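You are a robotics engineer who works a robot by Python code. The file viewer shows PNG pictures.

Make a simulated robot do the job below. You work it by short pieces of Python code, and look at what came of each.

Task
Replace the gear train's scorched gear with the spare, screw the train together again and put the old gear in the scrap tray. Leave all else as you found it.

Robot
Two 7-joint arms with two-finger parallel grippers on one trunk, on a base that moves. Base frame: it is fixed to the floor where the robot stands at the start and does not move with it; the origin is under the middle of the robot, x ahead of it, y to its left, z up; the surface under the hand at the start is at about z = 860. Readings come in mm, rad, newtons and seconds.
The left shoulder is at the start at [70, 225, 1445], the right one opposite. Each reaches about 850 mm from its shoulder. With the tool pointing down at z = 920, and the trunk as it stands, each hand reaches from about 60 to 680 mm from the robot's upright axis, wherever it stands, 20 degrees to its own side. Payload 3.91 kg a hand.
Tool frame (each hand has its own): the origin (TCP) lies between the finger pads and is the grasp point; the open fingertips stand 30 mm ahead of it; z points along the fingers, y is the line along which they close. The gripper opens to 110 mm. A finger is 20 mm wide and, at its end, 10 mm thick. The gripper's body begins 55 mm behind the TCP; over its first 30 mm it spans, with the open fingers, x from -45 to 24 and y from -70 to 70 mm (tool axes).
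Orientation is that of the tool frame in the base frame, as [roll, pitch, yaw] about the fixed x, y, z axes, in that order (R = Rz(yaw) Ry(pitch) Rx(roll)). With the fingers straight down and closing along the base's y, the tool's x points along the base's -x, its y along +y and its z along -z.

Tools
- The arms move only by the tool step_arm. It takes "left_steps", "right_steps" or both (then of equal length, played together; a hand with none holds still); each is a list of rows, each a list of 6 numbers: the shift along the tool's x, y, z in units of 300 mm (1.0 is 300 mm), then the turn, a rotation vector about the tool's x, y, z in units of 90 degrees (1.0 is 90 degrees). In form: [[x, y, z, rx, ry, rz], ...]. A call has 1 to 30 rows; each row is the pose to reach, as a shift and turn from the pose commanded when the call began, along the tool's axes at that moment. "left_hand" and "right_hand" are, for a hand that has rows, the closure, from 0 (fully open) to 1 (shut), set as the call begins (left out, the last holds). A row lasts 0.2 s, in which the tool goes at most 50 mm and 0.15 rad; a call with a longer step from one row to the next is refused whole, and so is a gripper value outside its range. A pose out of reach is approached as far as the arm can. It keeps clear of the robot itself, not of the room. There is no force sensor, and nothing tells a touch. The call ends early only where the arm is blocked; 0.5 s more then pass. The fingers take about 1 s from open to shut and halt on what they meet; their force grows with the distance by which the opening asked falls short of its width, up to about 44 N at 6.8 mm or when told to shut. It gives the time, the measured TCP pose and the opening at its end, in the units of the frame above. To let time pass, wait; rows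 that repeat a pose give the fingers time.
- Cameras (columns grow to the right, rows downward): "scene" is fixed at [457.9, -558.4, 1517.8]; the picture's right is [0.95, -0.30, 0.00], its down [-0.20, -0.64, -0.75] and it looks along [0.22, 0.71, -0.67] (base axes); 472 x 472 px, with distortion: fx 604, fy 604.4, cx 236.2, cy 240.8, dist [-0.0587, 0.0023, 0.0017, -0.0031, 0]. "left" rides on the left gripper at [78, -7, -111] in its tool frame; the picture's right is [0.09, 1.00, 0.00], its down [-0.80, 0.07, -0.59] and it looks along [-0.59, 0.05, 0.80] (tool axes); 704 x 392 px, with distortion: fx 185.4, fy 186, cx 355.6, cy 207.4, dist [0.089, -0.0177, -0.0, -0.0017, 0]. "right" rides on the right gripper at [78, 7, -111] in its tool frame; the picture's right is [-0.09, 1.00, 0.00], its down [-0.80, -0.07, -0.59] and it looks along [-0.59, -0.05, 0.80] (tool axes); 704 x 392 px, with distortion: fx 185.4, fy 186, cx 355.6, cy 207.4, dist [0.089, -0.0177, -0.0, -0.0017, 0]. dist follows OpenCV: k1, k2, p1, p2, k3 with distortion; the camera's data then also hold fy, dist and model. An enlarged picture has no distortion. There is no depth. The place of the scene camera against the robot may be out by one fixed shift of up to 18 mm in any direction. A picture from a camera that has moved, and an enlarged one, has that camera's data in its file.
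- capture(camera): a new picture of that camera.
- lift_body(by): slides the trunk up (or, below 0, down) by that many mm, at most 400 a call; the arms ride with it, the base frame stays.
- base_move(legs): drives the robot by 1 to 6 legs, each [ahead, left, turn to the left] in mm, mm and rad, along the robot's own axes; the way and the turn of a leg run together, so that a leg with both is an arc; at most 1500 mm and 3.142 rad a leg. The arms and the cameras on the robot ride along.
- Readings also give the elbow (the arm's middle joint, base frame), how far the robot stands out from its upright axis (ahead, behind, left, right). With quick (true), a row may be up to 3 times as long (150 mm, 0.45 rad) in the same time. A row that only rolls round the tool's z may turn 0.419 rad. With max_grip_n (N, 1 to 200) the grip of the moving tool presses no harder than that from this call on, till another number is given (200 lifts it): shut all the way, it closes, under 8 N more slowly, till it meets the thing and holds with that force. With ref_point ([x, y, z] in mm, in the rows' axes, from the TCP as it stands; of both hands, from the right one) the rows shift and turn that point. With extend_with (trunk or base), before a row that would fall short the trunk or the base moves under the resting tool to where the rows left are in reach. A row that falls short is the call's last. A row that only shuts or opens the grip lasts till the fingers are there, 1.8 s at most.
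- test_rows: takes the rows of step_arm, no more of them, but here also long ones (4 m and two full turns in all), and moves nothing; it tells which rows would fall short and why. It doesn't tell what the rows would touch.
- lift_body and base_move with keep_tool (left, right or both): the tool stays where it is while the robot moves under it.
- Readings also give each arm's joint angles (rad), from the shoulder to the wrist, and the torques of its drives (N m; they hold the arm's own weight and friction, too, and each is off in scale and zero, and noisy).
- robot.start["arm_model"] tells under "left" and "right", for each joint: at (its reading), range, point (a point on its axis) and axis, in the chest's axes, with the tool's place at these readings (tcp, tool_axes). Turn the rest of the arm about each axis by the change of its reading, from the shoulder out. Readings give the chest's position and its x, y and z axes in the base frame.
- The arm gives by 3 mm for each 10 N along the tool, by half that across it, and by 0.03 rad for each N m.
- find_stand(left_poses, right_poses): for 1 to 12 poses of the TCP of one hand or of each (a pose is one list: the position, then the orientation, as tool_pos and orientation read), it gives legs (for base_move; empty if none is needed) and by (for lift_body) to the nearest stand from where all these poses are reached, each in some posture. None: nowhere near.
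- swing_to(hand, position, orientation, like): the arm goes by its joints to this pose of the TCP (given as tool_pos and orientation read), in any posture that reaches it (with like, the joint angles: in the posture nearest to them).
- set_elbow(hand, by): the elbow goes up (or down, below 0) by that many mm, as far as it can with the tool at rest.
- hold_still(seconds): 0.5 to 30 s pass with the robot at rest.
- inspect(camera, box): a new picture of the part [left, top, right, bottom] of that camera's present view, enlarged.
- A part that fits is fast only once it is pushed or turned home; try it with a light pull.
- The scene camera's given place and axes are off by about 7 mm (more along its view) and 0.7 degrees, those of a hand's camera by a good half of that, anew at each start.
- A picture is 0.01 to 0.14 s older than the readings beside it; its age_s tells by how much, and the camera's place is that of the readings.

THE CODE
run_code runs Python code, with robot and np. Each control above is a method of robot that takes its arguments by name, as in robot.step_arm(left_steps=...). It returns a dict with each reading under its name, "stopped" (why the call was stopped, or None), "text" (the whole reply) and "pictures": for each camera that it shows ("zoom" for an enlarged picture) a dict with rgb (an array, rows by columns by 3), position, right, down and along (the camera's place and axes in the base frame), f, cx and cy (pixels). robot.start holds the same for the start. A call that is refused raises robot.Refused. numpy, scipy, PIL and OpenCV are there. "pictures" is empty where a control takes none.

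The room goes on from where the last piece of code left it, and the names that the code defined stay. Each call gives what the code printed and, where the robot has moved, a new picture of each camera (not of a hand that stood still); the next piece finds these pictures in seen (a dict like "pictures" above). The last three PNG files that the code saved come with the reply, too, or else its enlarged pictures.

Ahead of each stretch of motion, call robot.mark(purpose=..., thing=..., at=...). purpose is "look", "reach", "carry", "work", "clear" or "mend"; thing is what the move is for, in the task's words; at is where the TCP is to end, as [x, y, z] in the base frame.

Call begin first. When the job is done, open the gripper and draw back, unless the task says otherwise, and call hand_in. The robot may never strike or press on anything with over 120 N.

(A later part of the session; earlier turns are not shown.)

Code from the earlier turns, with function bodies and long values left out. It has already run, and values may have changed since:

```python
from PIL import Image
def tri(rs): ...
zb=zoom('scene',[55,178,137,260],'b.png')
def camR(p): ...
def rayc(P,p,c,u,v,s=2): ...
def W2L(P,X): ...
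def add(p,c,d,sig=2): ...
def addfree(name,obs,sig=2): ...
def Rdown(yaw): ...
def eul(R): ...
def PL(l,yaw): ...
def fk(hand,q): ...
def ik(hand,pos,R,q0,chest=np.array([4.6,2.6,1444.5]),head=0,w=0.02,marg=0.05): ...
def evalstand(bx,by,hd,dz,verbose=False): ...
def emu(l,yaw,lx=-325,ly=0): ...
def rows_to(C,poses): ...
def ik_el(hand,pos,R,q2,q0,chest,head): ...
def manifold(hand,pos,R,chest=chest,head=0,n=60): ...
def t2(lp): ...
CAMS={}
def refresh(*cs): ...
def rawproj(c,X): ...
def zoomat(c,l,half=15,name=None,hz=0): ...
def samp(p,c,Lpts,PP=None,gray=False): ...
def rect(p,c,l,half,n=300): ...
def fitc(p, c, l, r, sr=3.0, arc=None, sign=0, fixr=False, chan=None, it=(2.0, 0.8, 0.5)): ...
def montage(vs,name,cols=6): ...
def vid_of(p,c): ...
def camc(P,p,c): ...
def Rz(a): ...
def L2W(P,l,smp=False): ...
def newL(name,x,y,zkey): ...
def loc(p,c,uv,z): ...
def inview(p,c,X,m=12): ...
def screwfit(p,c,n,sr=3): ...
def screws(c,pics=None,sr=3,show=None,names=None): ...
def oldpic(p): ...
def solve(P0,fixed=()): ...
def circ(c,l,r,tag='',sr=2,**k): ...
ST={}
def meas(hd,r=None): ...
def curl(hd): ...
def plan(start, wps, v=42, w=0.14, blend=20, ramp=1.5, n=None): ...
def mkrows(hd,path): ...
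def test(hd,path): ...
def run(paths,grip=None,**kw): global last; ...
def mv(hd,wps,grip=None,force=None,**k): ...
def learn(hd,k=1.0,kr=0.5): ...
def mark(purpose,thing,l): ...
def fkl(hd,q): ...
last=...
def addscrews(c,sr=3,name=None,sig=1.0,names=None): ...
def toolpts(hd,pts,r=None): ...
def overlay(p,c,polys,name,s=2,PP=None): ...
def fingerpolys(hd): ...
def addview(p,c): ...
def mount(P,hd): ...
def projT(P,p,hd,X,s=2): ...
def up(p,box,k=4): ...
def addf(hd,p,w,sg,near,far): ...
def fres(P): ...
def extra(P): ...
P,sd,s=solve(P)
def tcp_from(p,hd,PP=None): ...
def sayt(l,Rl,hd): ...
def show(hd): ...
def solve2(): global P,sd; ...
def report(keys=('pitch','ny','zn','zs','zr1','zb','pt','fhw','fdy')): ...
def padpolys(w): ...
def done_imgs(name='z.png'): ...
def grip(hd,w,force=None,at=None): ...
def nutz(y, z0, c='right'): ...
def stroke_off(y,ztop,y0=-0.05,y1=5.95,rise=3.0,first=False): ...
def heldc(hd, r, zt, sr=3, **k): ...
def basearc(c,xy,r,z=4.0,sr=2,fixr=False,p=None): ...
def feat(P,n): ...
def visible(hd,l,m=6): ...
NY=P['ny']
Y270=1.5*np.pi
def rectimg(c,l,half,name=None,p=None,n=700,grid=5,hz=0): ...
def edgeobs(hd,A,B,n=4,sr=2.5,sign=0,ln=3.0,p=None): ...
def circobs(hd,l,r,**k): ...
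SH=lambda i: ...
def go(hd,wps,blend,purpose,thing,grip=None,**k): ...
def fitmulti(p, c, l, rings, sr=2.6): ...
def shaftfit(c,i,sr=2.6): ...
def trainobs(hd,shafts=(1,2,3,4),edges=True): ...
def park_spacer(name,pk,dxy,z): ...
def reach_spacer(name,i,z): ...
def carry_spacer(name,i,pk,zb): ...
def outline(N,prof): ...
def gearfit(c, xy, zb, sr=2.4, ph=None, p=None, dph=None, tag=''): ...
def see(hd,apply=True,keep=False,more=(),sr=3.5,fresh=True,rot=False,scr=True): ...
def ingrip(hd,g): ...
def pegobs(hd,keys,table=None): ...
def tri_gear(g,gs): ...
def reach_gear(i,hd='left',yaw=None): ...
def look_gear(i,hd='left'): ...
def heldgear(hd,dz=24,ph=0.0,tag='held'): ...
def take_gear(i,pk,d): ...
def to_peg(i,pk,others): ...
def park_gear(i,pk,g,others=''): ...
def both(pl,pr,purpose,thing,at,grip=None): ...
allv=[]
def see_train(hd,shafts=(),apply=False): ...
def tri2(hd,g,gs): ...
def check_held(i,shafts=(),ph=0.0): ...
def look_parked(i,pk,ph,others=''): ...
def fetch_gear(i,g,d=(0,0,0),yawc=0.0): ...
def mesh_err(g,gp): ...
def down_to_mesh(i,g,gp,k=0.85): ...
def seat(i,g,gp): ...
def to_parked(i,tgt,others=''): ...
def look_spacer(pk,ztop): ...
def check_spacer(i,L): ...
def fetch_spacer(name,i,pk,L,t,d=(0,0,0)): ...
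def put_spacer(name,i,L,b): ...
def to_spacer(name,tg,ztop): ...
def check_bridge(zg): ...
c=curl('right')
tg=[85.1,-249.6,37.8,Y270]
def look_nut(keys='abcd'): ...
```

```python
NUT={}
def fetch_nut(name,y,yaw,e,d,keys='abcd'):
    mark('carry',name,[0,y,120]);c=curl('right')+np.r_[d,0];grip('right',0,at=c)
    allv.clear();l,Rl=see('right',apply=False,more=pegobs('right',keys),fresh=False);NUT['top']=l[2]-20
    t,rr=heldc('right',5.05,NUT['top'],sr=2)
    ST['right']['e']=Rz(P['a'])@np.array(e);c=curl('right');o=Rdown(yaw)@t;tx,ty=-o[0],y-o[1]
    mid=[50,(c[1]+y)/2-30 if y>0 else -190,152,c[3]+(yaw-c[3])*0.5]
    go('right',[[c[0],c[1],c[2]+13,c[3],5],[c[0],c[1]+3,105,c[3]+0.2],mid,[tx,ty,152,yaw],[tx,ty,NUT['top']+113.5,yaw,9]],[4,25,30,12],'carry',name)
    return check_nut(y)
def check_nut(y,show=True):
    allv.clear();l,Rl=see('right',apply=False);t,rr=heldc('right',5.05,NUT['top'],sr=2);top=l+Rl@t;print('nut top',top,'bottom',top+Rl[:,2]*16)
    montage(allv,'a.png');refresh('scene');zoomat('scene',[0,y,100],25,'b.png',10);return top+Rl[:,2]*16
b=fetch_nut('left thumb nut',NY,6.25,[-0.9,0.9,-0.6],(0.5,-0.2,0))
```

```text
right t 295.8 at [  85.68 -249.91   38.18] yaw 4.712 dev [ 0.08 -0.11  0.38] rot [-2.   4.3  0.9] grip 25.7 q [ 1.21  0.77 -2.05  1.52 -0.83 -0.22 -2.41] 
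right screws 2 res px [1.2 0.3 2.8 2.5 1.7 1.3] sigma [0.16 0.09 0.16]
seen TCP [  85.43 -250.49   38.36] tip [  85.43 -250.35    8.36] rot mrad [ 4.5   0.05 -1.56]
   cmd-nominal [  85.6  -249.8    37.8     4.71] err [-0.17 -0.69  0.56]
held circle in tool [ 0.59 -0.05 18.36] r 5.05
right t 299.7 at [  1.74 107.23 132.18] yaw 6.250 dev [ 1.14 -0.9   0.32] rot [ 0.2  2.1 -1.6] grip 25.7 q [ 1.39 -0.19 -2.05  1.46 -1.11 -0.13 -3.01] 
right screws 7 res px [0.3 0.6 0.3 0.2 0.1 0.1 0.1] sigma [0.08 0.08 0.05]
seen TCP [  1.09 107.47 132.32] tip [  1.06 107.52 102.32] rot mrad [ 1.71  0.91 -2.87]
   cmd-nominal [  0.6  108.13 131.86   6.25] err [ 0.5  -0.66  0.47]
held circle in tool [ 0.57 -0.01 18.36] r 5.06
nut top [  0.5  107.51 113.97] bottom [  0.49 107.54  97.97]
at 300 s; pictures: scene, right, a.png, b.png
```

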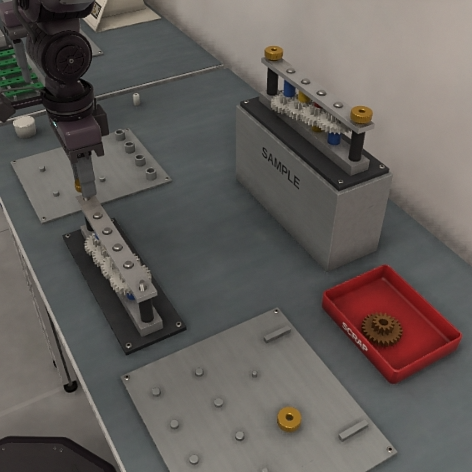

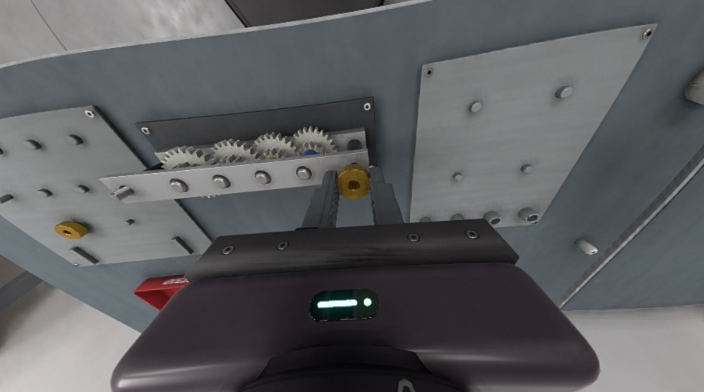

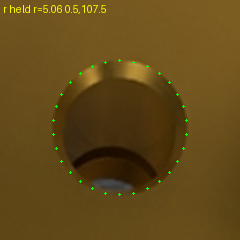

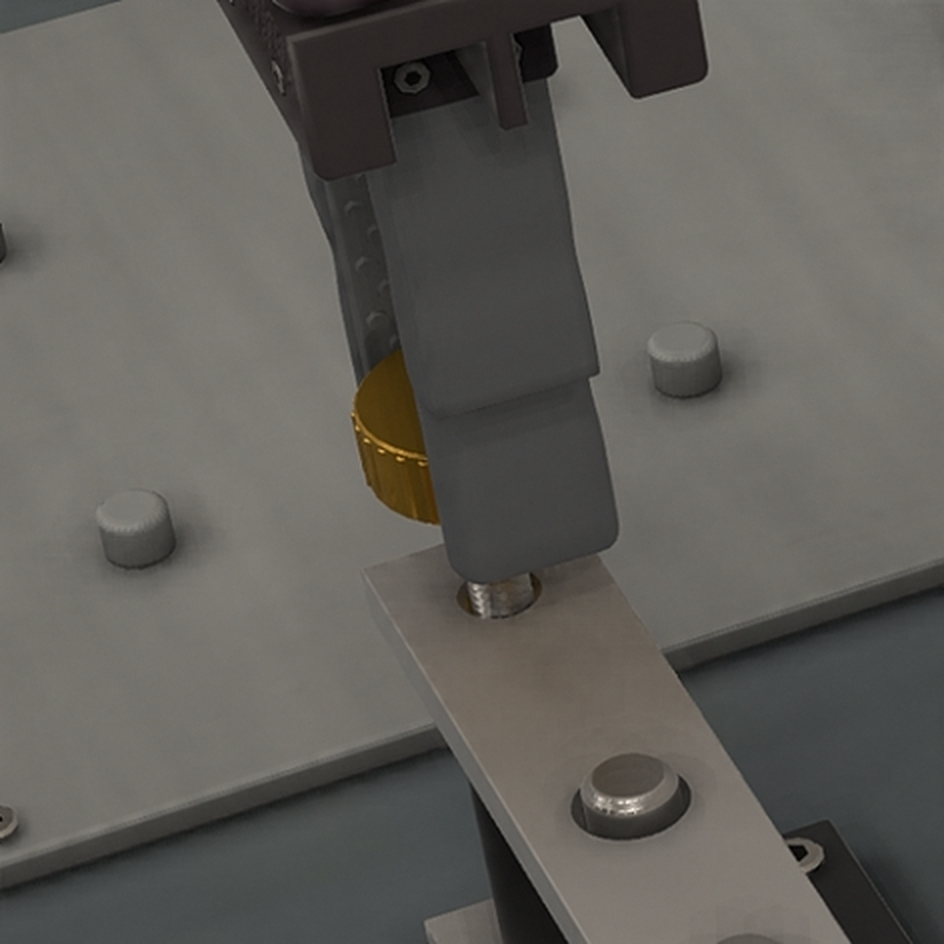

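```python
def nut_down(y,b,yaw):
    c=curl('right');d=(np.array([-0.05,y+0.05*np.sign(y)])-b[:2])*0.8
    mv('right',[[c[0]+d[0],c[1]+d[1],c[2]-2.5,yaw+0.05,1.5],[c[0]+d[0],c[1]+d[1],c[2]-(b[2]+16-101.8),yaw,2.5]],blend=1,ramp=1)
    b=check_nut(y);z=nutz(y,b[2]+16)[2];return z
zt=nut_down(NY,b,6.15)
print(last['right_joint torques'])
```

```text
right t 301.4 at [  0.83 107.74 120.88] yaw 6.150 dev [ 0.66 -0.88  1.19] rot [3.5 1.3 1.4] grip 25.7 q [ 1.36 -0.19 -2.06  1.44 -1.1  -0.15 -2.94] 
right screws 5 res px [0.3 0.2 0.4 0.5 0.3] sigma [0.23 0.18 0.12]
seen TCP [  0.74 108.01 120.85] tip [  0.69 108.08  90.85] rot mrad [2.39 1.49 2.74]
   cmd-nominal [  0.17 108.62 119.69   6.15] err [ 0.57 -0.61  1.16]
held circle in tool [ 0.61 -0.02 18.36] r 5.03
nut top [  0.1  108.11 102.49] bottom [  0.07 108.15  86.49]
nut top [ -0.   108.09 102.61] r 5.04
[16.18, -2.6, 3.45, 0.4, -0.22, 0.02, -0.02]
at 301 s; pictures: scene, right, b.png, a.png
```

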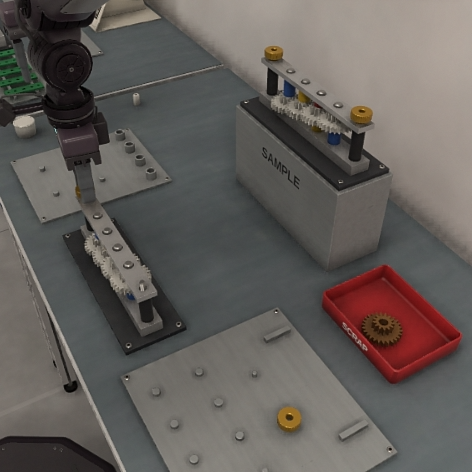

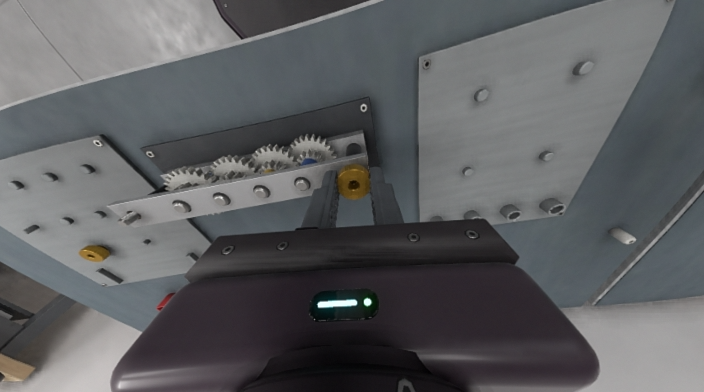

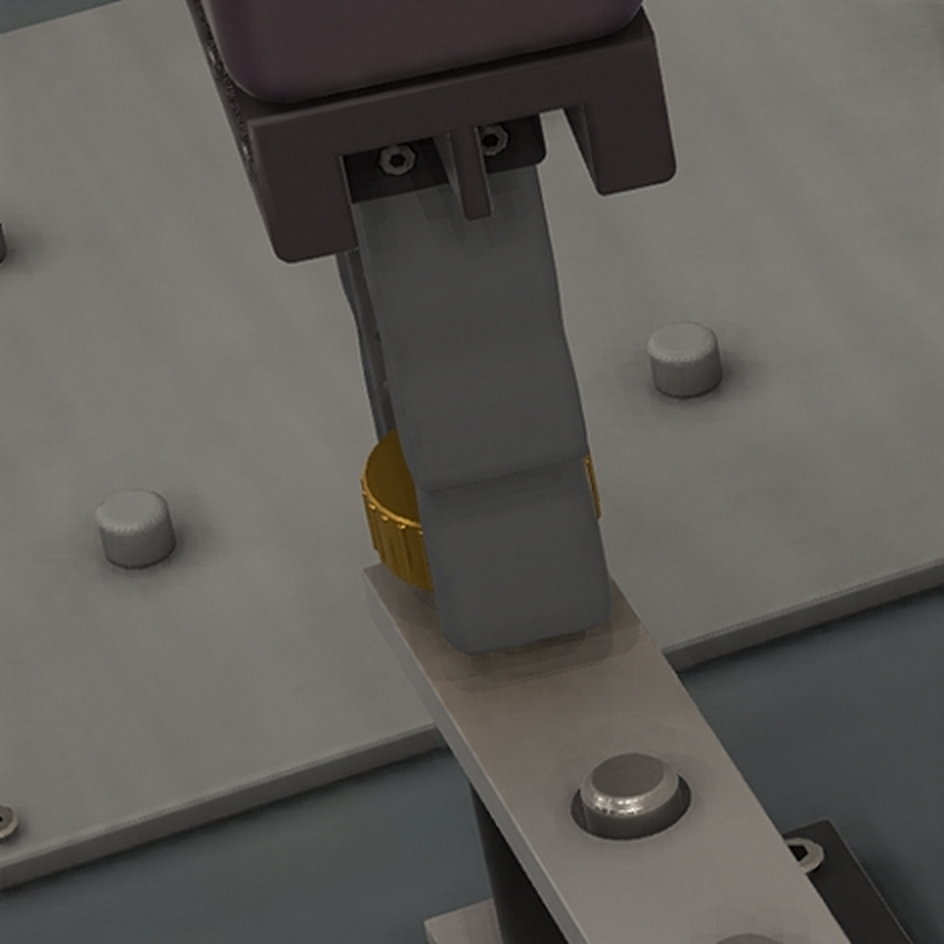

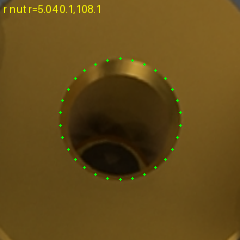

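```python
def turn_on(y,y1,dz,w=0.41,ecc=None):
    c=curl('right');path=plan(c,[[c[0],c[1],c[2]-dz,y1]],w=w,ramp=1.5)
    if ecc is not None:
        p2=path.copy()
        for q in p2: q[:2]+=(Rdown(c[3])@ecc-Rdown(q[3])@ecc)[:2]
        try: return run({'right':p2})
        except robot.Refused as ex: print('refused',ex)
    return run({'right':path})
mark('work','left thumb nut',[0,NY,115])
turn_on(NY,0.3,1.6,w=0.3,ecc=np.array([0.6,0,0]))
print(last['right_joint torques'])
l,Rl=see('right',apply=False);z=nutz(NY,zt-1.2)[2];print('drop',zt-z);zt=z
```

```text
right t 306.2 at [ -0.22 109.   119.08] yaw 0.300 dev [-0.37  0.13  0.99] rot [3.5 3.2 0.3] grip 25.7 q [ 1.09 -0.09 -1.74  1.37 -1.34 -0.45  2.72] 
[15.96, -3.22, 3.75, 3.45, -0.36, -0.11, 0.04]
right screws 5 res px [0.4 0.3 0.4 0.6 0.1] sigma [0.09 0.11 0.06]
seen TCP [  0.53 108.3  119.65] tip [  0.54 108.38  89.65] rot mrad [ 2.56 -0.21  0.44]
   cmd-nominal [  0.15 108.88 118.09   0.3 ] err [ 0.38 -0.58  1.56]
nut top [  0.01 108.07 101.46] r 4.94
drop 1.149874643543086
at 306 s; pictures: scene, right, a.png
```

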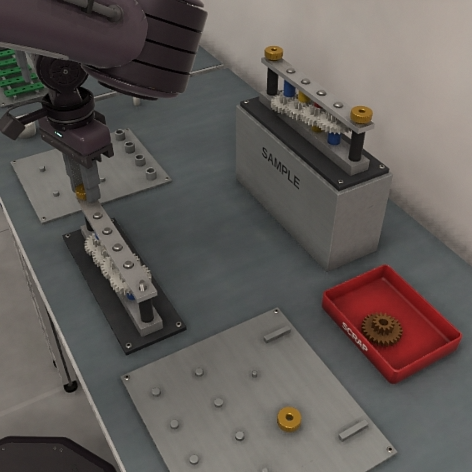

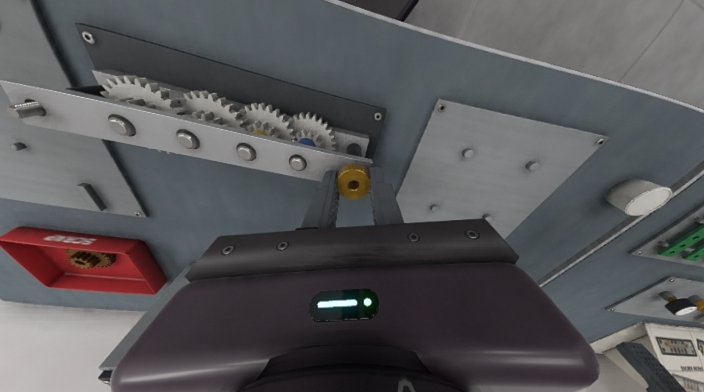

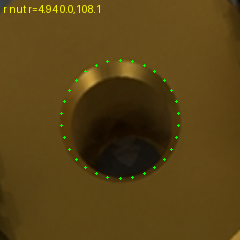

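```python
def stroke_on(y,ztop,y0,y1,w=0.41):
    grip('right',36)
    mv('right',[[0,y,ztop+18.0,y0]],w=0.41,ramp=1.5)
    grip('right',0)
    mv('right',[[0,y,ztop+18.0-(y0-y1)/2/np.pi*1.25-0.2,y1]],w=w,ramp=1.5)
    print('torque j7',last['right_joint torques'][6])
    see('right',apply=False)
    return nutz(y,ztop-(y0-y1)/2/np.pi*1.25)[2]
ST['right']['e']=Rz(P['a'])@np.array([-0.7,0.6,-0.3])
for i in range(3):
    z=stroke_on(NY,zt,6.22,0.3);print('== drop %.2f, above seat %.2f'%(zt-z,z-P['zn']));d=zt-z;zt=z
    if d<0.8: break
```

```text
right t 307.7 at [  0.14 109.23 118.58] yaw 0.300 dev [-0.21  0.65  0.19] rot [1.7 2.2 0.3] grip 35.8 q [ 1.08 -0.1  -1.74  1.36 -1.35 -0.45  2.72] 
right t 311.3 at [ -0.16 108.37 120.18] yaw 6.220 dev [-0.16  0.28  0.72] rot [ 0.9 -2.9 -1.6] grip 35.8 q [ 1.46 -0.26 -2.17  1.46 -1.   -0.06 -2.91] 
right t 312.3 at [ -0.35 108.42 119.88] yaw 6.220 dev [-0.35  0.32  0.42] rot [-1.1 -3.2  0.4] grip 26.8 q [ 1.46 -0.26 -2.17  1.46 -1.   -0.05 -2.91] 
right t 315.9 at [ -0.27 107.89 118.78] yaw 0.300 dev [-0.27 -0.21  0.7 ] rot [-3.  -4.  -0.7] grip 26.8 q [ 1.1  -0.11 -1.76  1.37 -1.33 -0.43  2.74] 
torque j7 0.02
right screws 5 res px [0.3 0.2 0.4 0.4 0.3] sigma [0.09 0.1  0.06]
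seen TCP [ -0.44 108.17 118.88] tip [ -0.35 108.08  88.88] rot mrad [-2.98 -3.2   0.21]
   cmd-nominal [  0.   108.1  118.08   0.3 ] err [-0.44  0.08  0.79]
nut top [  0.   108.09 100.17] r 5.01
== drop 1.29, above seat 2.77
right t 317.0 at [ -0.1  107.74 118.68] yaw 0.300 dev [-0.1  -0.35  0.6 ] rot [-4.  -2.3 -0.7] grip 35.7 q [ 1.1  -0.1  -1.76  1.37 -1.34 -0.43  2.74] 
right t 320.7 at [  0.13 107.39 118.58] yaw 6.220 dev [ 0.13 -0.71  0.41] rot [-0.6 -0.1 -1.6] grip 35.7 q [ 1.46 -0.25 -2.16  1.46 -1.   -0.06 -2.92] 
right t 321.4 at [ -0.29 107.79 118.78] yaw 6.220 dev [-0.29 -0.31  0.61] rot [-2.9  1.6 -1.6] grip 25.9 q [ 1.46 -0.26 -2.16  1.46 -1.   -0.05 -2.92] 
right t 325.0 at [  0.31 106.83 117.58] yaw 0.300 dev [ 0.31 -1.26  0.79] rot [-0.5 -0.3  0.3] grip 25.8 q [ 1.09 -0.1  -1.76  1.36 -1.33 -0.44  2.73] 
torque j7 0.04
right screws 5 res px [0.3 0.1 0.4 0.3 0.2] sigma [0.09 0.1  0.06]
seen TCP [ -0.47 108.09 117.71] tip [ -0.45 108.07  87.71] rot mrad [-0.44 -0.81  0.7 ]
   cmd-nominal [  0.   108.1  116.79   0.3 ] err [-0.47 -0.01  0.92]
nut top [ -0.   108.11  98.86] r 5.05
== drop 1.31, above seat 1.46
right t 326.0 at [  0.6  107.18 117.18] yaw 0.300 dev [ 0.6  -0.92  0.39] rot [-1.   0.6  0.3] grip 35.5 q [ 1.09 -0.1  -1.76  1.36 -1.33 -0.44  2.72] 
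right t 329.8 at [  0.53 107.81 115.98] yaw 6.220 dev [ 0.53 -0.29 -0.88] rot [-3.   2.6  0.4] grip 35.5 q [ 1.48 -0.28 -2.2   1.46 -0.96 -0.03 -2.9 ] 
right t 330.5 at [  0.28 108.07 116.18] yaw 6.220 dev [ 0.28 -0.03 -0.68] rot [-4.   2.4 -0.5] grip 27.0 q [ 1.48 -0.28 -2.2   1.46 -0.97 -0.03 -2.9 ] 
right t 334.1 at [ -0.44 108.03 117.18] yaw 0.300 dev [-0.44 -0.07  1.7 ] rot [-1.2 -3.   2.3] grip 27.0 q [ 1.06 -0.1  -1.72  1.35 -1.36 -0.48  2.7 ] 
torque j7 0.05
right screws 5 res px [0.2 0.5 0.4 0.5 0. ] sigma [0.09 0.09 0.06]
seen TCP [ -0.75 108.09 115.97] tip [ -0.68 107.99  85.97] rot mrad [-3.5  -2.07  2.48]
   cmd-nominal [  0.   108.1  115.48   0.3 ] err [-0.75 -0.01  0.49]
nut top [ -0.02 108.17  97.71] r 5.06
== drop 1.14, above seat 0.32
at 334 s; pictures: scene, right, a.png
```

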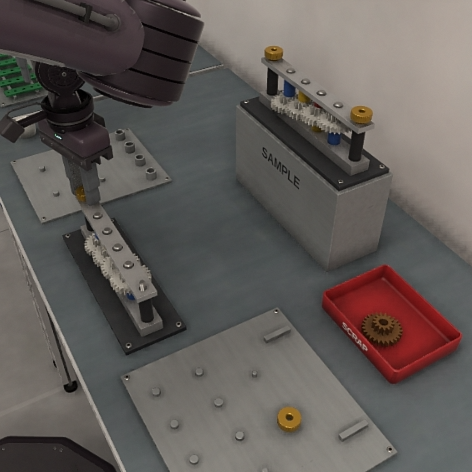

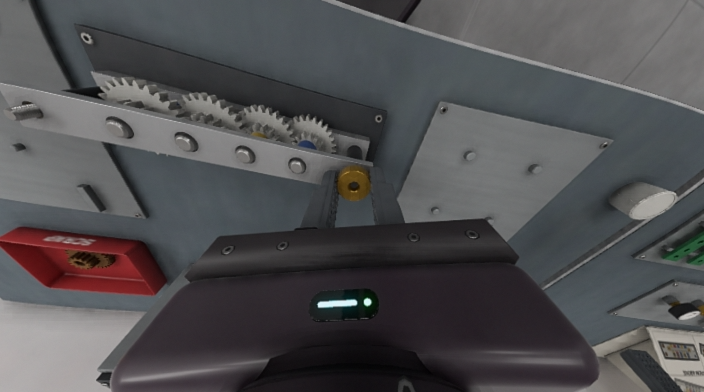

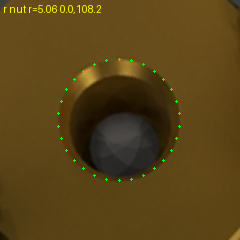

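```python
def knurl(y,ztop):
    l,Rl=ST['right']['seen'];p=zoomat('right',[0,y,ztop-5],17)
    a0=np.arctan2(Rl[1,0],Rl[0,0]);th=a0+np.linspace(-0.9,0.9,500);zz=np.linspace(ztop-1.5,ztop-10.5,60)
    im=samp(p,'right',np.stack(np.broadcast_arrays(14*np.cos(th)[None],y+14*np.sin(th)[None],zz[:,None]),-1))
    return Image.fromarray(np.clip(im*1.6,0,255).astype(np.uint8)).resize((1000,90))
KN=[]
def final_grip(y,ztop,y0):
    grip('right',36);mv('right',[[0,y,ztop+18.0,y0]],w=0.41,ramp=1.5);grip('right',0)
    see('right',apply=False);KN.clear();KN.append(('gripped %.2f'%y0,knurl(y,ztop)))
def tighten(y,y1,w=0.15):
    c=curl('right');mv('right',[[0,y,115.2,y1]],w=w,ramp=1)
    l,Rl=see('right',apply=False);z=nutz(y,97.4)[2];tq=last['right_joint torques'][6]
    print('== torque j7',tq,'lag mrad',meas('right')[1][2]*1e3,'nut above seat %.2f'%(z-P['zn']))
    KN.append(('yaw %.2f'%y1,knurl(y,97.4)));montage(KN,'c.png',1);return tq
final_grip(NY,zt,6.22)
tighten(NY,4.65,w=0.2)
```

```text
right t 335.4 at [  0.02 107.82 115.88] yaw 0.300 dev [ 0.02 -0.28  0.4 ] rot [-3.  -4.   2.3] grip 35.8 q [ 1.06 -0.1  -1.72  1.35 -1.36 -0.48  2.7 ] 
right t 339.1 at [ -0.27 106.96 116.38] yaw 6.220 dev [-0.27 -1.13  0.67] rot [-0.   4.   2.4] grip 35.8 q [ 1.46 -0.26 -2.17  1.46 -0.99 -0.04 -2.92] 
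right t 339.8 at [ -1.33 107.71 115.88] yaw 6.220 dev [-1.33 -0.38  0.17] rot [-4.4 -1.7  3.4] grip 26.5 q [ 1.46 -0.27 -2.17  1.46 -0.99 -0.05 -2.91] 
right screws 6 res px [0.2 0.7 0.2 0.6 0.1 0.3] sigma [0.08 0.08 0.05]
seen TCP [ -0.99 108.39 116.59] tip [ -0.97 108.24  86.59] rot mrad [-5.   -0.83  2.92]
   cmd-nominal [  0.   108.1  115.71   6.22] err [-0.99  0.29  0.88]
right t 342.0 at [ -0.74 108.09 115.48] yaw 4.650 dev [-0.74 -0.    0.28] rot [-0.2  1.6 -3.7] grip 26.4 q [ 1.23 -0.14 -1.91  1.4  -1.23 -0.29 -1.53] 
right screws 4 res px [0.3 0.2 0.1 0.1] sigma [0.2  0.29 0.22]
seen TCP [  0.24 109.18 116.44] tip [  0.18 109.14  86.44] rot mrad [-1.29  1.92 -1.53]
   cmd-nominal [  0.   108.1  115.2    4.65] err [0.24 1.09 1.24]
nut top [  0.07 108.08  97.27] r 5.07
== torque j7 0.14 lag mrad -3.7397596416385994 nut above seat -0.13
at 342 s; pictures: scene, right, a.png, c.png
```

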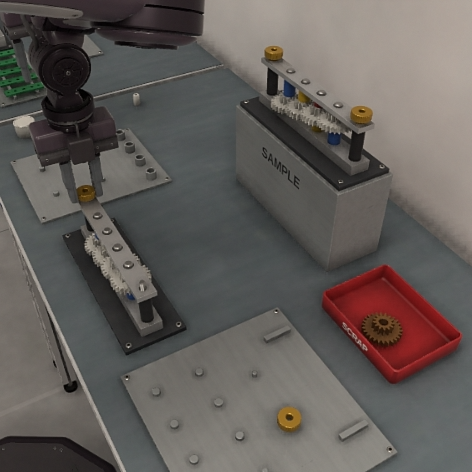

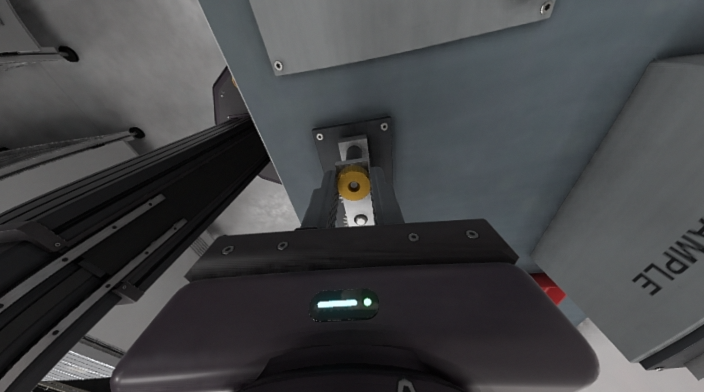

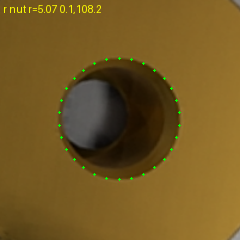

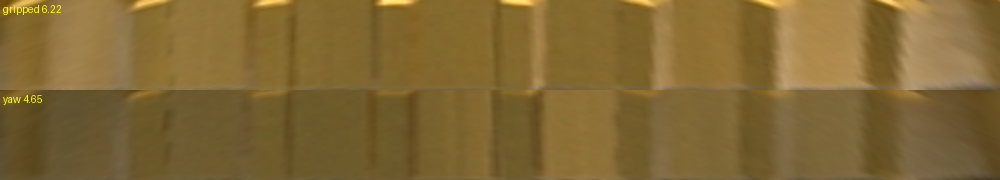

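```python
tq=tighten(NY,4.33,w=0.12)
```

```text
right t 343.0 at [ -0.71 109.11 115.68] yaw 4.330 dev [-0.71  1.02  0.48] rot [1.1 0.4 5.3] grip 26.4 q [ 1.16 -0.12 -1.84  1.38 -1.27 -0.36 -1.27] 
right screws 3 res px [0.4 0.2 0.2] sigma [0.31 0.31 0.29]
seen TCP [  0.57 108.87 116.49] tip [  0.51 108.9   86.49] rot mrad [0.88 2.07 6.14]
   cmd-nominal [  0.   108.1  115.2    4.33] err [0.57 0.78 1.29]
nut top [  0.1  108.04  97.58] r 5.03
== torque j7 0.15 lag mrad 5.260535302329558 nut above seat 0.19
at 343 s; pictures: scene, right, a.png, c.png
```

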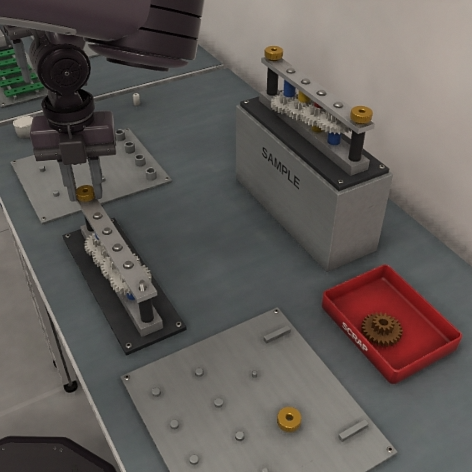

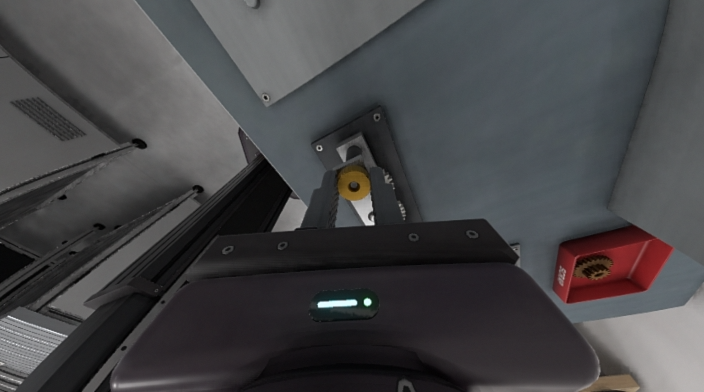

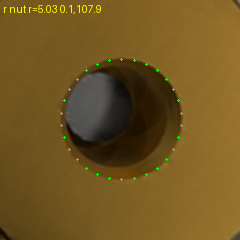

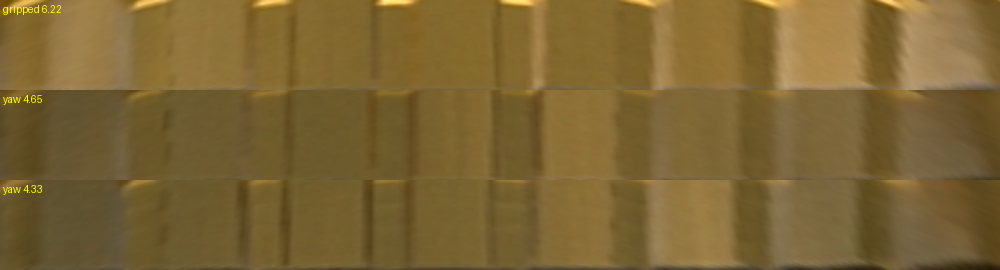

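```python
def nut_scene(y,p0):
    allv.clear();refresh('scene');p,L1,r1=circ('scene',[0,y,P['zn']],5.05)
    L0,r0,v=fitc(p0,'scene',[0,y,P['zn']],5.05,sr=2)
    o=W2L(P,camc(P,p,'scene')[0]);k=(o[2]-P['zn'])/(y-o[1])
    print('scene: now',L1,'start',L0,'height above start %.2f'%((L1[1]-L0[1])*k))
nut_scene(NY,zb)
tq=tighten(NY,3.95,w=0.12);nut_scene(NY,zb)
```

```text
scene: now [ -0.15 108.02  97.4 ] start [ -0.09 108.07  97.4 ] height above start -0.04
right t 344.2 at [ -0.54 108.97 115.68] yaw 3.950 dev [-0.54  0.87  0.48] rot [1.  3.6 5.3] grip 26.4 q [ 1.15 -0.11 -1.83  1.38 -1.28 -0.37 -0.89] 
right screws 4 res px [0.4 0.3 0.1 0.4] sigma [0.28 0.18 0.18]
seen TCP [  0.77 108.63 116.39] tip [  0.73 108.67  86.39] rot mrad [1.32 1.31 7.63]
   cmd-nominal [  0.   108.1  115.2    3.95] err [0.77 0.53 1.19]
nut top [  0.14 107.94  97.66] r 4.93
== torque j7 0.14 lag mrad 5.258437144805668 nut above seat 0.27
scene: now [ -0.14 107.97  97.4 ] start [ -0.09 108.07  97.4 ] height above start -0.08
at 344 s; pictures: scene, right, a.png, c.png
```

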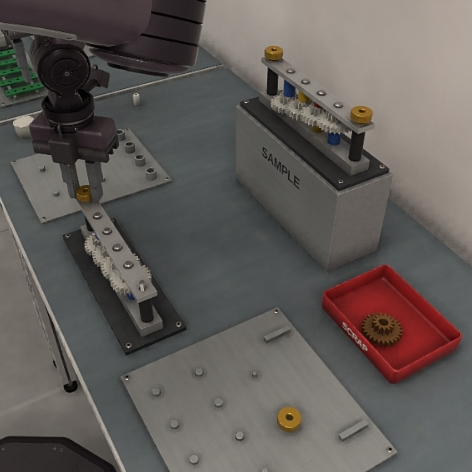

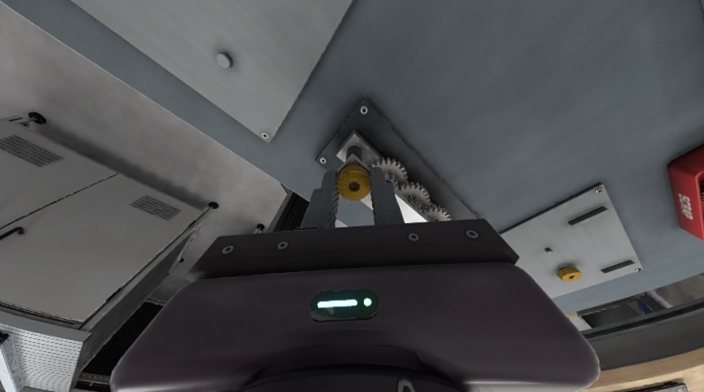

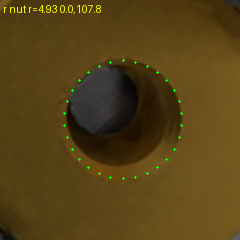

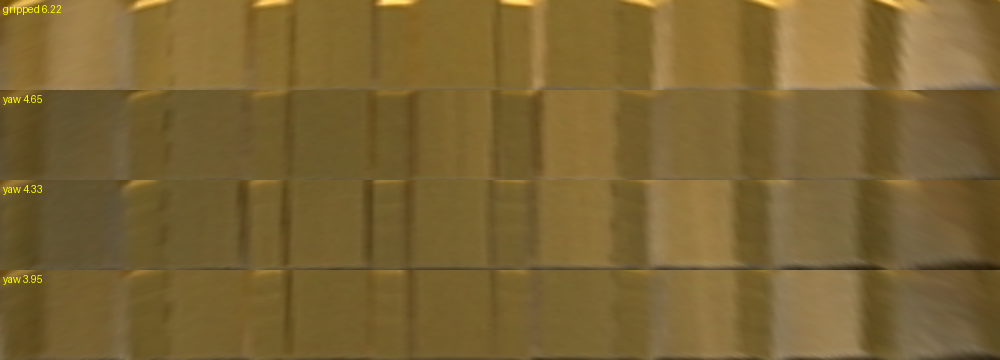

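```python
print(curl('right'), ST['right'].get('e'))
```

```text
[  0.   108.1  115.2    3.95] [-0.81  0.43 -0.3 ]
at 344 s; pictures: none, as the robot has not moved
```

```python
mark('work','left thumb nut',[0,NY,115.2])
tq=tighten(NY,3.4,w=0.12)
nut_scene(NY,zb)
print(last['right_joint torques'], last['right_opening'] if 'right_opening' in last else [k for k in last.keys()])
```

```text
right t 345.7 at [ -0.39 108.73 115.58] yaw 3.400 dev [-0.39  0.64  0.38] rot [-1.   0.6  7.3] grip 26.4 q [ 1.16 -0.12 -1.85  1.38 -1.27 -0.36 -0.34] 
right screws 5 res px [0.  0.3 0.1 0.5 0.2] sigma [0.15 0.09 0.07]
seen TCP [  0.91 108.24 116.16] tip [  0.89 108.28  86.16] rot mrad [1.16 0.87 6.99]
   cmd-nominal [  0.  108.1 115.2   3.4] err [0.91 0.15 0.96]
nut top [ -0.02 108.23  97.58] r 4.9
== torque j7 0.21 lag mrad 7.260535077123264 nut above seat 0.18
scene: now [ -0.12 107.88  97.4 ] start [ -0.09 108.07  97.4 ] height above start -0.14
[16.88, -2.35, 3.54, 2.04, -0.24, -0.21, 0.21] ['stopped', 'text', 't', 'left_tool_pos', 'left_orientation', 'left_grip_width', 'left_joint angles', 'left_joint torques', 'left_elbow', 'right_tool_pos', 'right_orientation', 'right_grip_width', 'right_joint angles', 'right_joint torques', 'right_elbow', "right joints allow a turn about the tool's z of", 'trunk travel left (down, up)', 'robot x, y, heading', 'stands out', 'chest position', 'chest axes', 'pictures']
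at 346 s; pictures: scene, right, a.png, c.png
```

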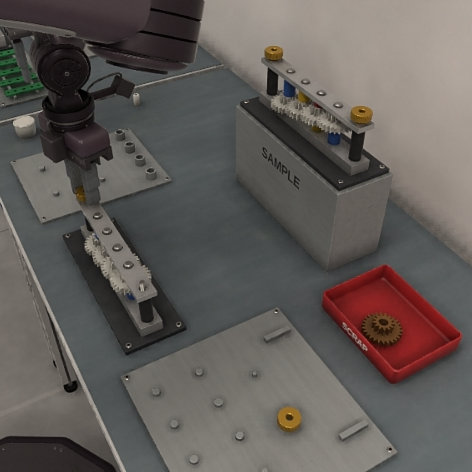

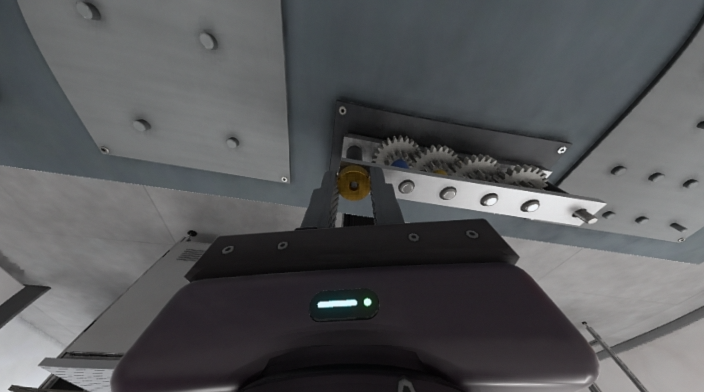

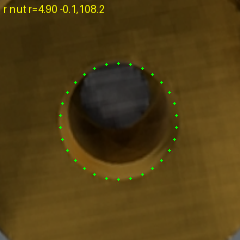

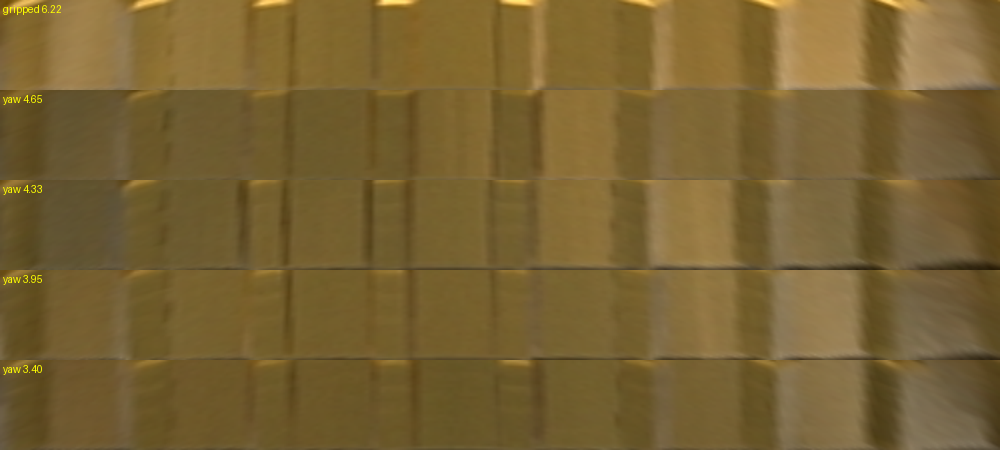

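```python
tq=tighten(NY,2.6,w=0.12)
nut_scene(NY,zb)
print(last['right_joint torques'])
```

```text
right t 347.5 at [  0.37 107.54 116.78] yaw 2.600 dev [ 0.37 -0.56  1.58] rot [ 1.5  2.7 15.3] grip 26.4 q [ 1.15 -0.11 -1.82  1.38 -1.29 -0.38  0.44] 
right screws 3 res px [0. 0. 0.] sigma [0.31 0.14 0.42]
seen TCP [  0.82 107.58 116.16] tip [  0.79 107.63  86.16] rot mrad [ 1.57  1.02 17.32]
   cmd-nominal [  0.  108.1 115.2   2.6] err [ 0.82 -0.51  0.96]
nut top [  0.05 108.16  97.26] r 5.04
== torque j7 0.34 lag mrad 15.259338695533476 nut above seat -0.14
scene: now [  0.92 106.69  97.4 ] start [ -0.09 108.07  97.4 ] height above start -1.02
[16.06, -2.64, 3.9, 1.58, -0.38, -0.12, 0.34]
at 347 s; pictures: scene, right, a.png, c.png
```

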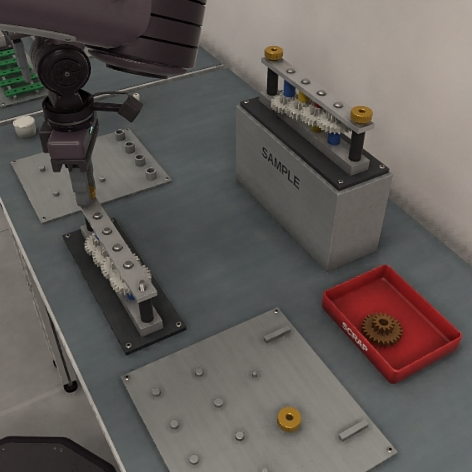

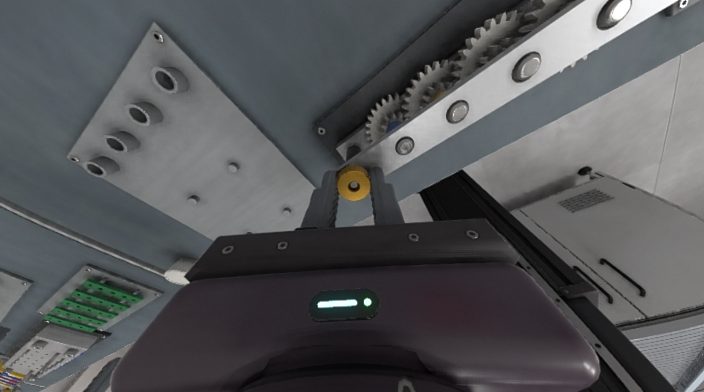

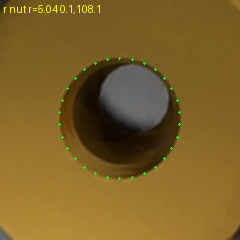

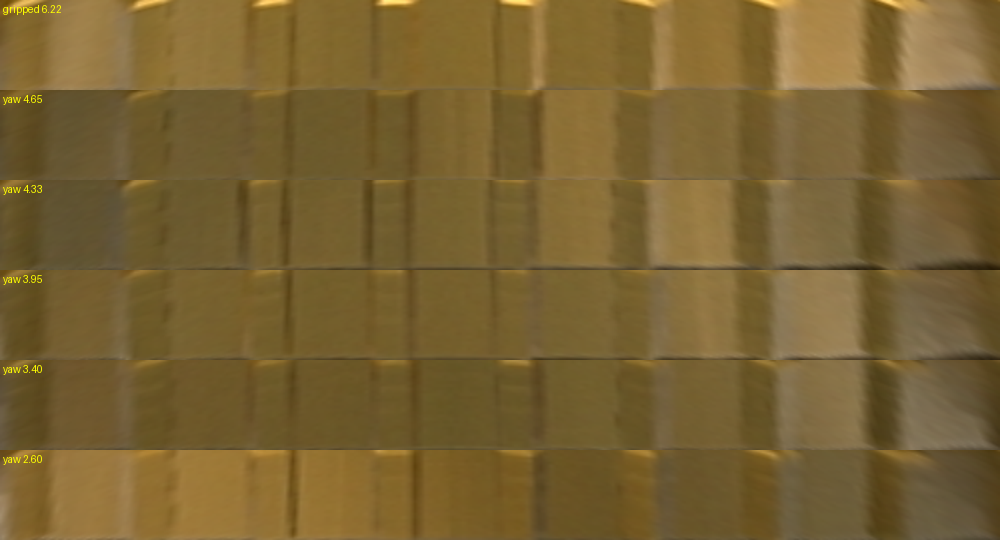

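```python
tq=tighten(NY,2.1,w=0.12)
print(last['right_joint torques'])
```

```text
right t 349.0 at [  0.28 107.15 116.38] yaw 2.100 dev [ 0.28 -0.95  1.18] rot [1.1 1.8 0.3] grip 26.4 q [ 1.16 -0.12 -1.84  1.38 -1.27 -0.36  0.97] 
right screws 3 res px [0.1 0.1 0. ] sigma [0.21 0.26 0.3 ]
seen TCP [  0.45 107.15 115.85] tip [  0.44 107.19  85.85] rot mrad [ 1.25  0.54 -1.89]
   cmd-nominal [  0.  108.1 115.2   2.1] err [ 0.45 -0.94  0.65]
nut top [ -0.14 108.03  97.7 ] r 4.94
== torque j7 0.04 lag mrad 0.2608321270817703 nut above seat 0.30
[15.35, -3.04, 3.97, 2.86, -0.27, -0.06, 0.04]
at 349 s; pictures: scene, right, a.png, c.png
```

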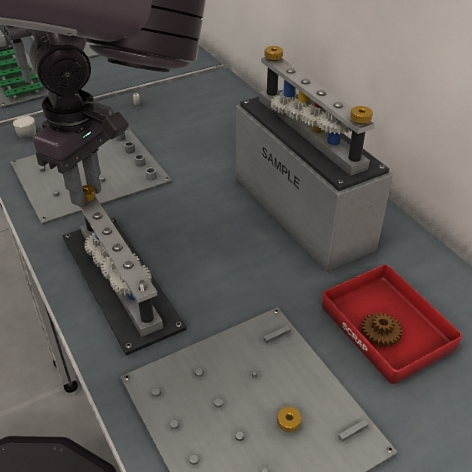

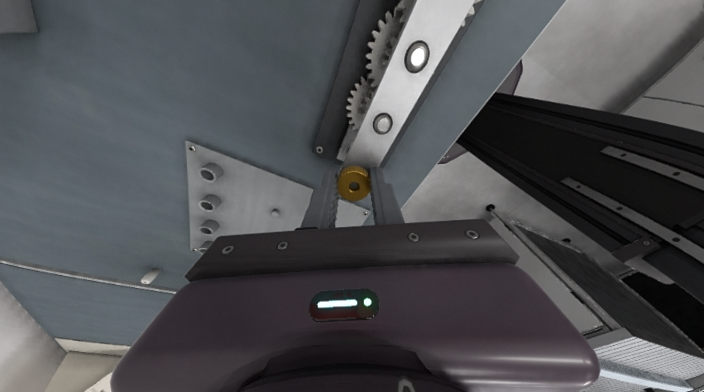

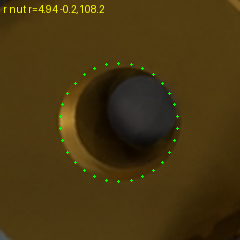

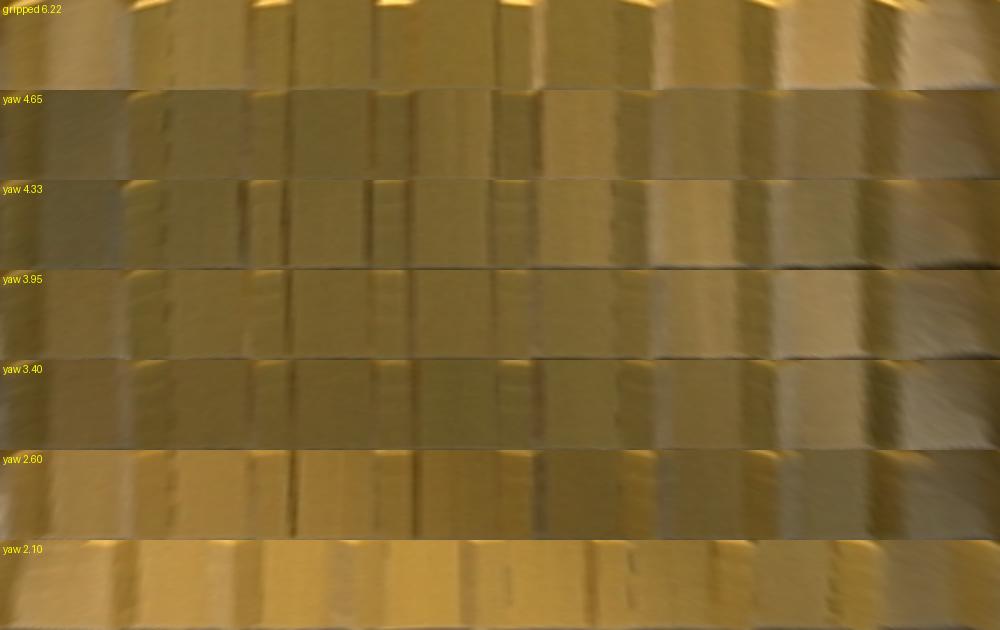

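```python
nut_scene(NY,zb)
refresh('scene');zoomat('scene',[0,NY,90],25,'b.png',10)
for n,im in KN:
    a=np.asarray(im).astype(float);g=a[:8].mean(axis=(0,2));g=g-g.mean()
    x=np.arange(len(g));best=max(((abs((g*np.exp(-2j*np.pi*x/p)).sum()),p) for p in np.arange(115,132,0.25)))
    ph=-np.angle((g*np.exp(-2j*np.pi*(x-500)/123.)).sum())/2/np.pi*123
    print(n,a.shape,'period',best[1],'phase px',round(ph,1))
```

```text
scene: now [ -0.14 107.74  97.4 ] start [ -0.09 108.07  97.4 ] height above start -0.25
gripped 6.22 (90, 1000, 3) period 129.25 phase px 29.6
yaw 4.65 (90, 1000, 3) period 128.75 phase px 40.2
yaw 4.33 (90, 1000, 3) period 130.25 phase px 44.9
yaw 3.95 (90, 1000, 3) period 131.75 phase px 59.5
yaw 3.40 (90, 1000, 3) period 131.75 phase px 22.9
yaw 2.60 (90, 1000, 3) period 131.75 phase px 25.0
yaw 2.10 (90, 1000, 3) period 131.75 phase px -26.7
at 349 s; pictures: b.png
```

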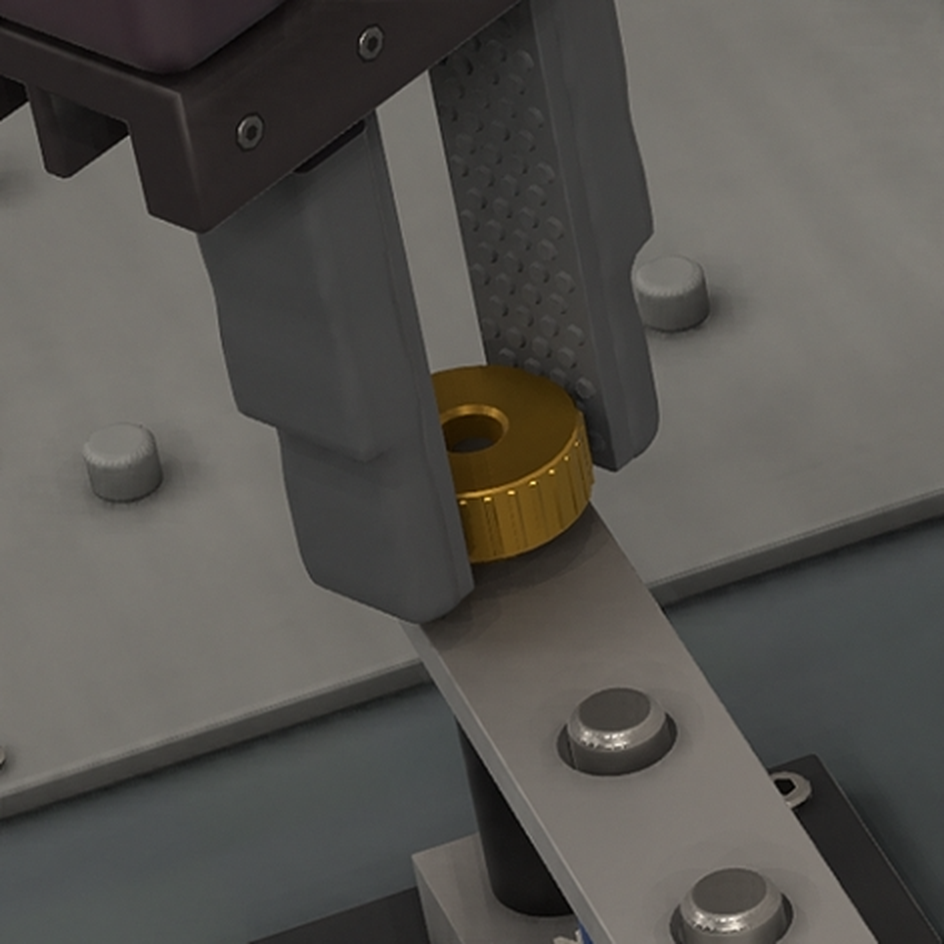

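```python
tq=tighten(NY,2.0,w=0.1)
print(last['right_joint torques'])
```

```text
right t 349.8 at [  0.11 107.29 116.28] yaw 2.000 dev [ 0.11 -0.81  1.08] rot [ 2.6 -0.   7.3] grip 26.1 q [ 1.15 -0.11 -1.83  1.38 -1.28 -0.38  1.05] 
right screws 3 res px [0.6 0.4 0.2] sigma [0.21 0.28 0.31]
seen TCP [  0.32 107.26 115.88] tip [  0.32 107.28  85.88] rot mrad [ 0.58 -0.13  7.7 ]
   cmd-nominal [  0.  108.1 115.2   2. ] err [ 0.32 -0.83  0.68]
nut top [  0.02 108.1   97.82] r 4.9
== torque j7 0.14 lag mrad 7.258642959520125 nut above seat 0.42
[14.47, -3.85, 3.98, 3.36, -0.17, 0.39, 0.14]
at 350 s; pictures: scene, right, a.png, c.png
```

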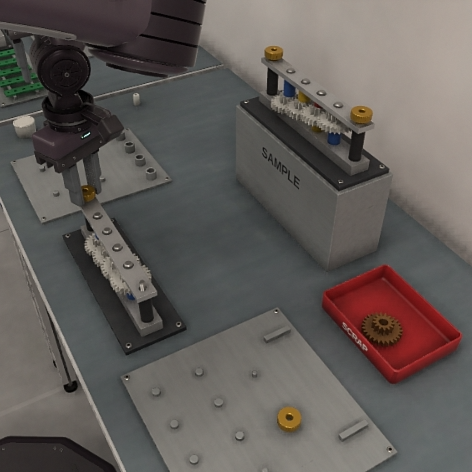

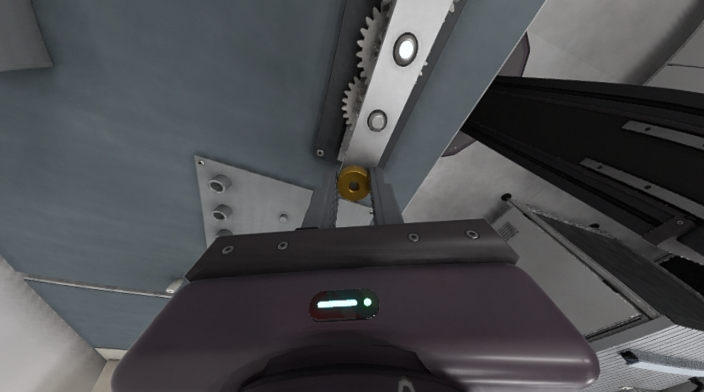

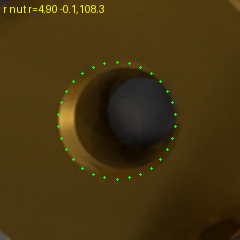

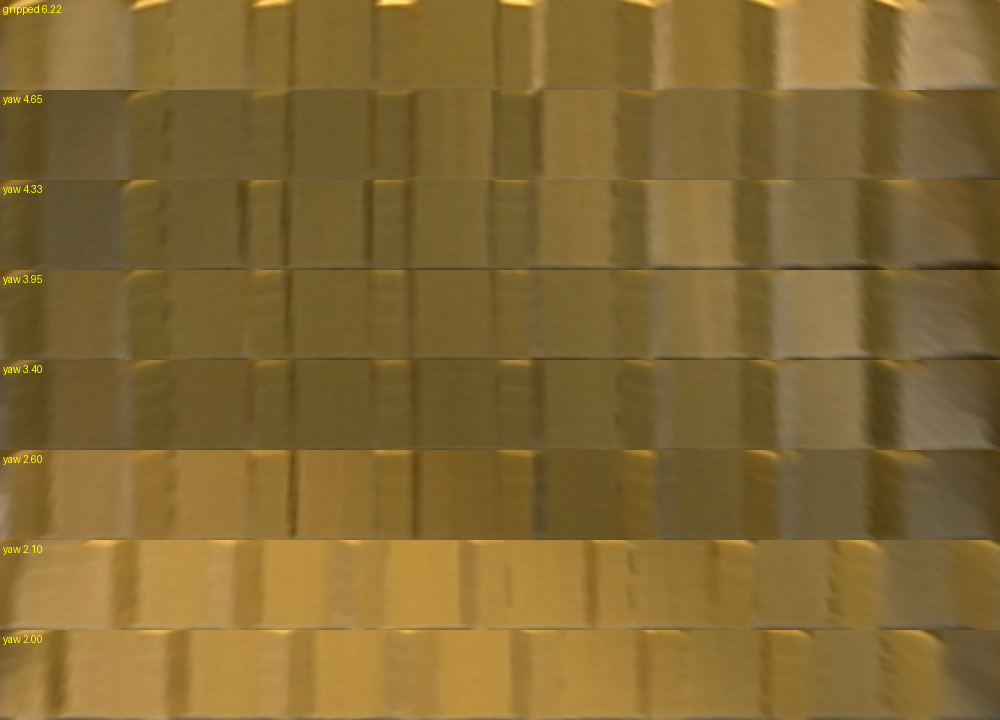

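```python
mark('clear','left thumb nut',[0,NY,115.2])
grip('right',42)
ST['right']['e']=Rz(P['a'])@np.array([-0.4,-0.6,-0.3])
c=curl('right');print(c)
wps=[[c[0],c[1],150,2.15],[45,-120,158,3.35],[85,-330,120,4.5],[85,-330,37.8,4.5,12]]
go('right',wps,[14,60,35],'reach','right thumb nut')
t=look_nut('abcd');print(t)
refresh('scene');zoomat('scene',[85,-330,20],35,'b.png',10)
```

```text
right t 350.8 at [ -0.58 106.52 114.98] yaw 2.000 dev [-0.58 -1.58 -0.22] rot [-1.   1.3 -2.7] grip 41.8 q [ 1.15 -0.11 -1.83  1.38 -1.28 -0.38  1.06] 
[  0.3 106.9 115.2   2. ]
right t 356.1 at [  85.28 -329.57   38.48] yaw 4.500 dev [0.28 0.43 0.68] rot [-3.  -0.6  1.3] grip 41.8 q [ 1.26  0.9  -2.15  1.48 -0.74 -0.13 -2.34] 
right screws 0 res px [1.  1.3 0.9 0.9] sigma [0.24 0.18 0.51]
seen TCP [  85.35 -329.76   38.11] tip [  85.32 -329.91    8.11] rot mrad [-4.93  1.06 -0.03]
   cmd-nominal [  85.  -330.    37.8    4.5] err [0.35 0.24 0.31]
held circle in tool [-0.7  -0.95 18.12] r 5.05
nut top [  84.26 -330.33   20.  ]
[-0.7  -0.95 18.12]
at 356 s; pictures: scene, right, a.png, b.png
```

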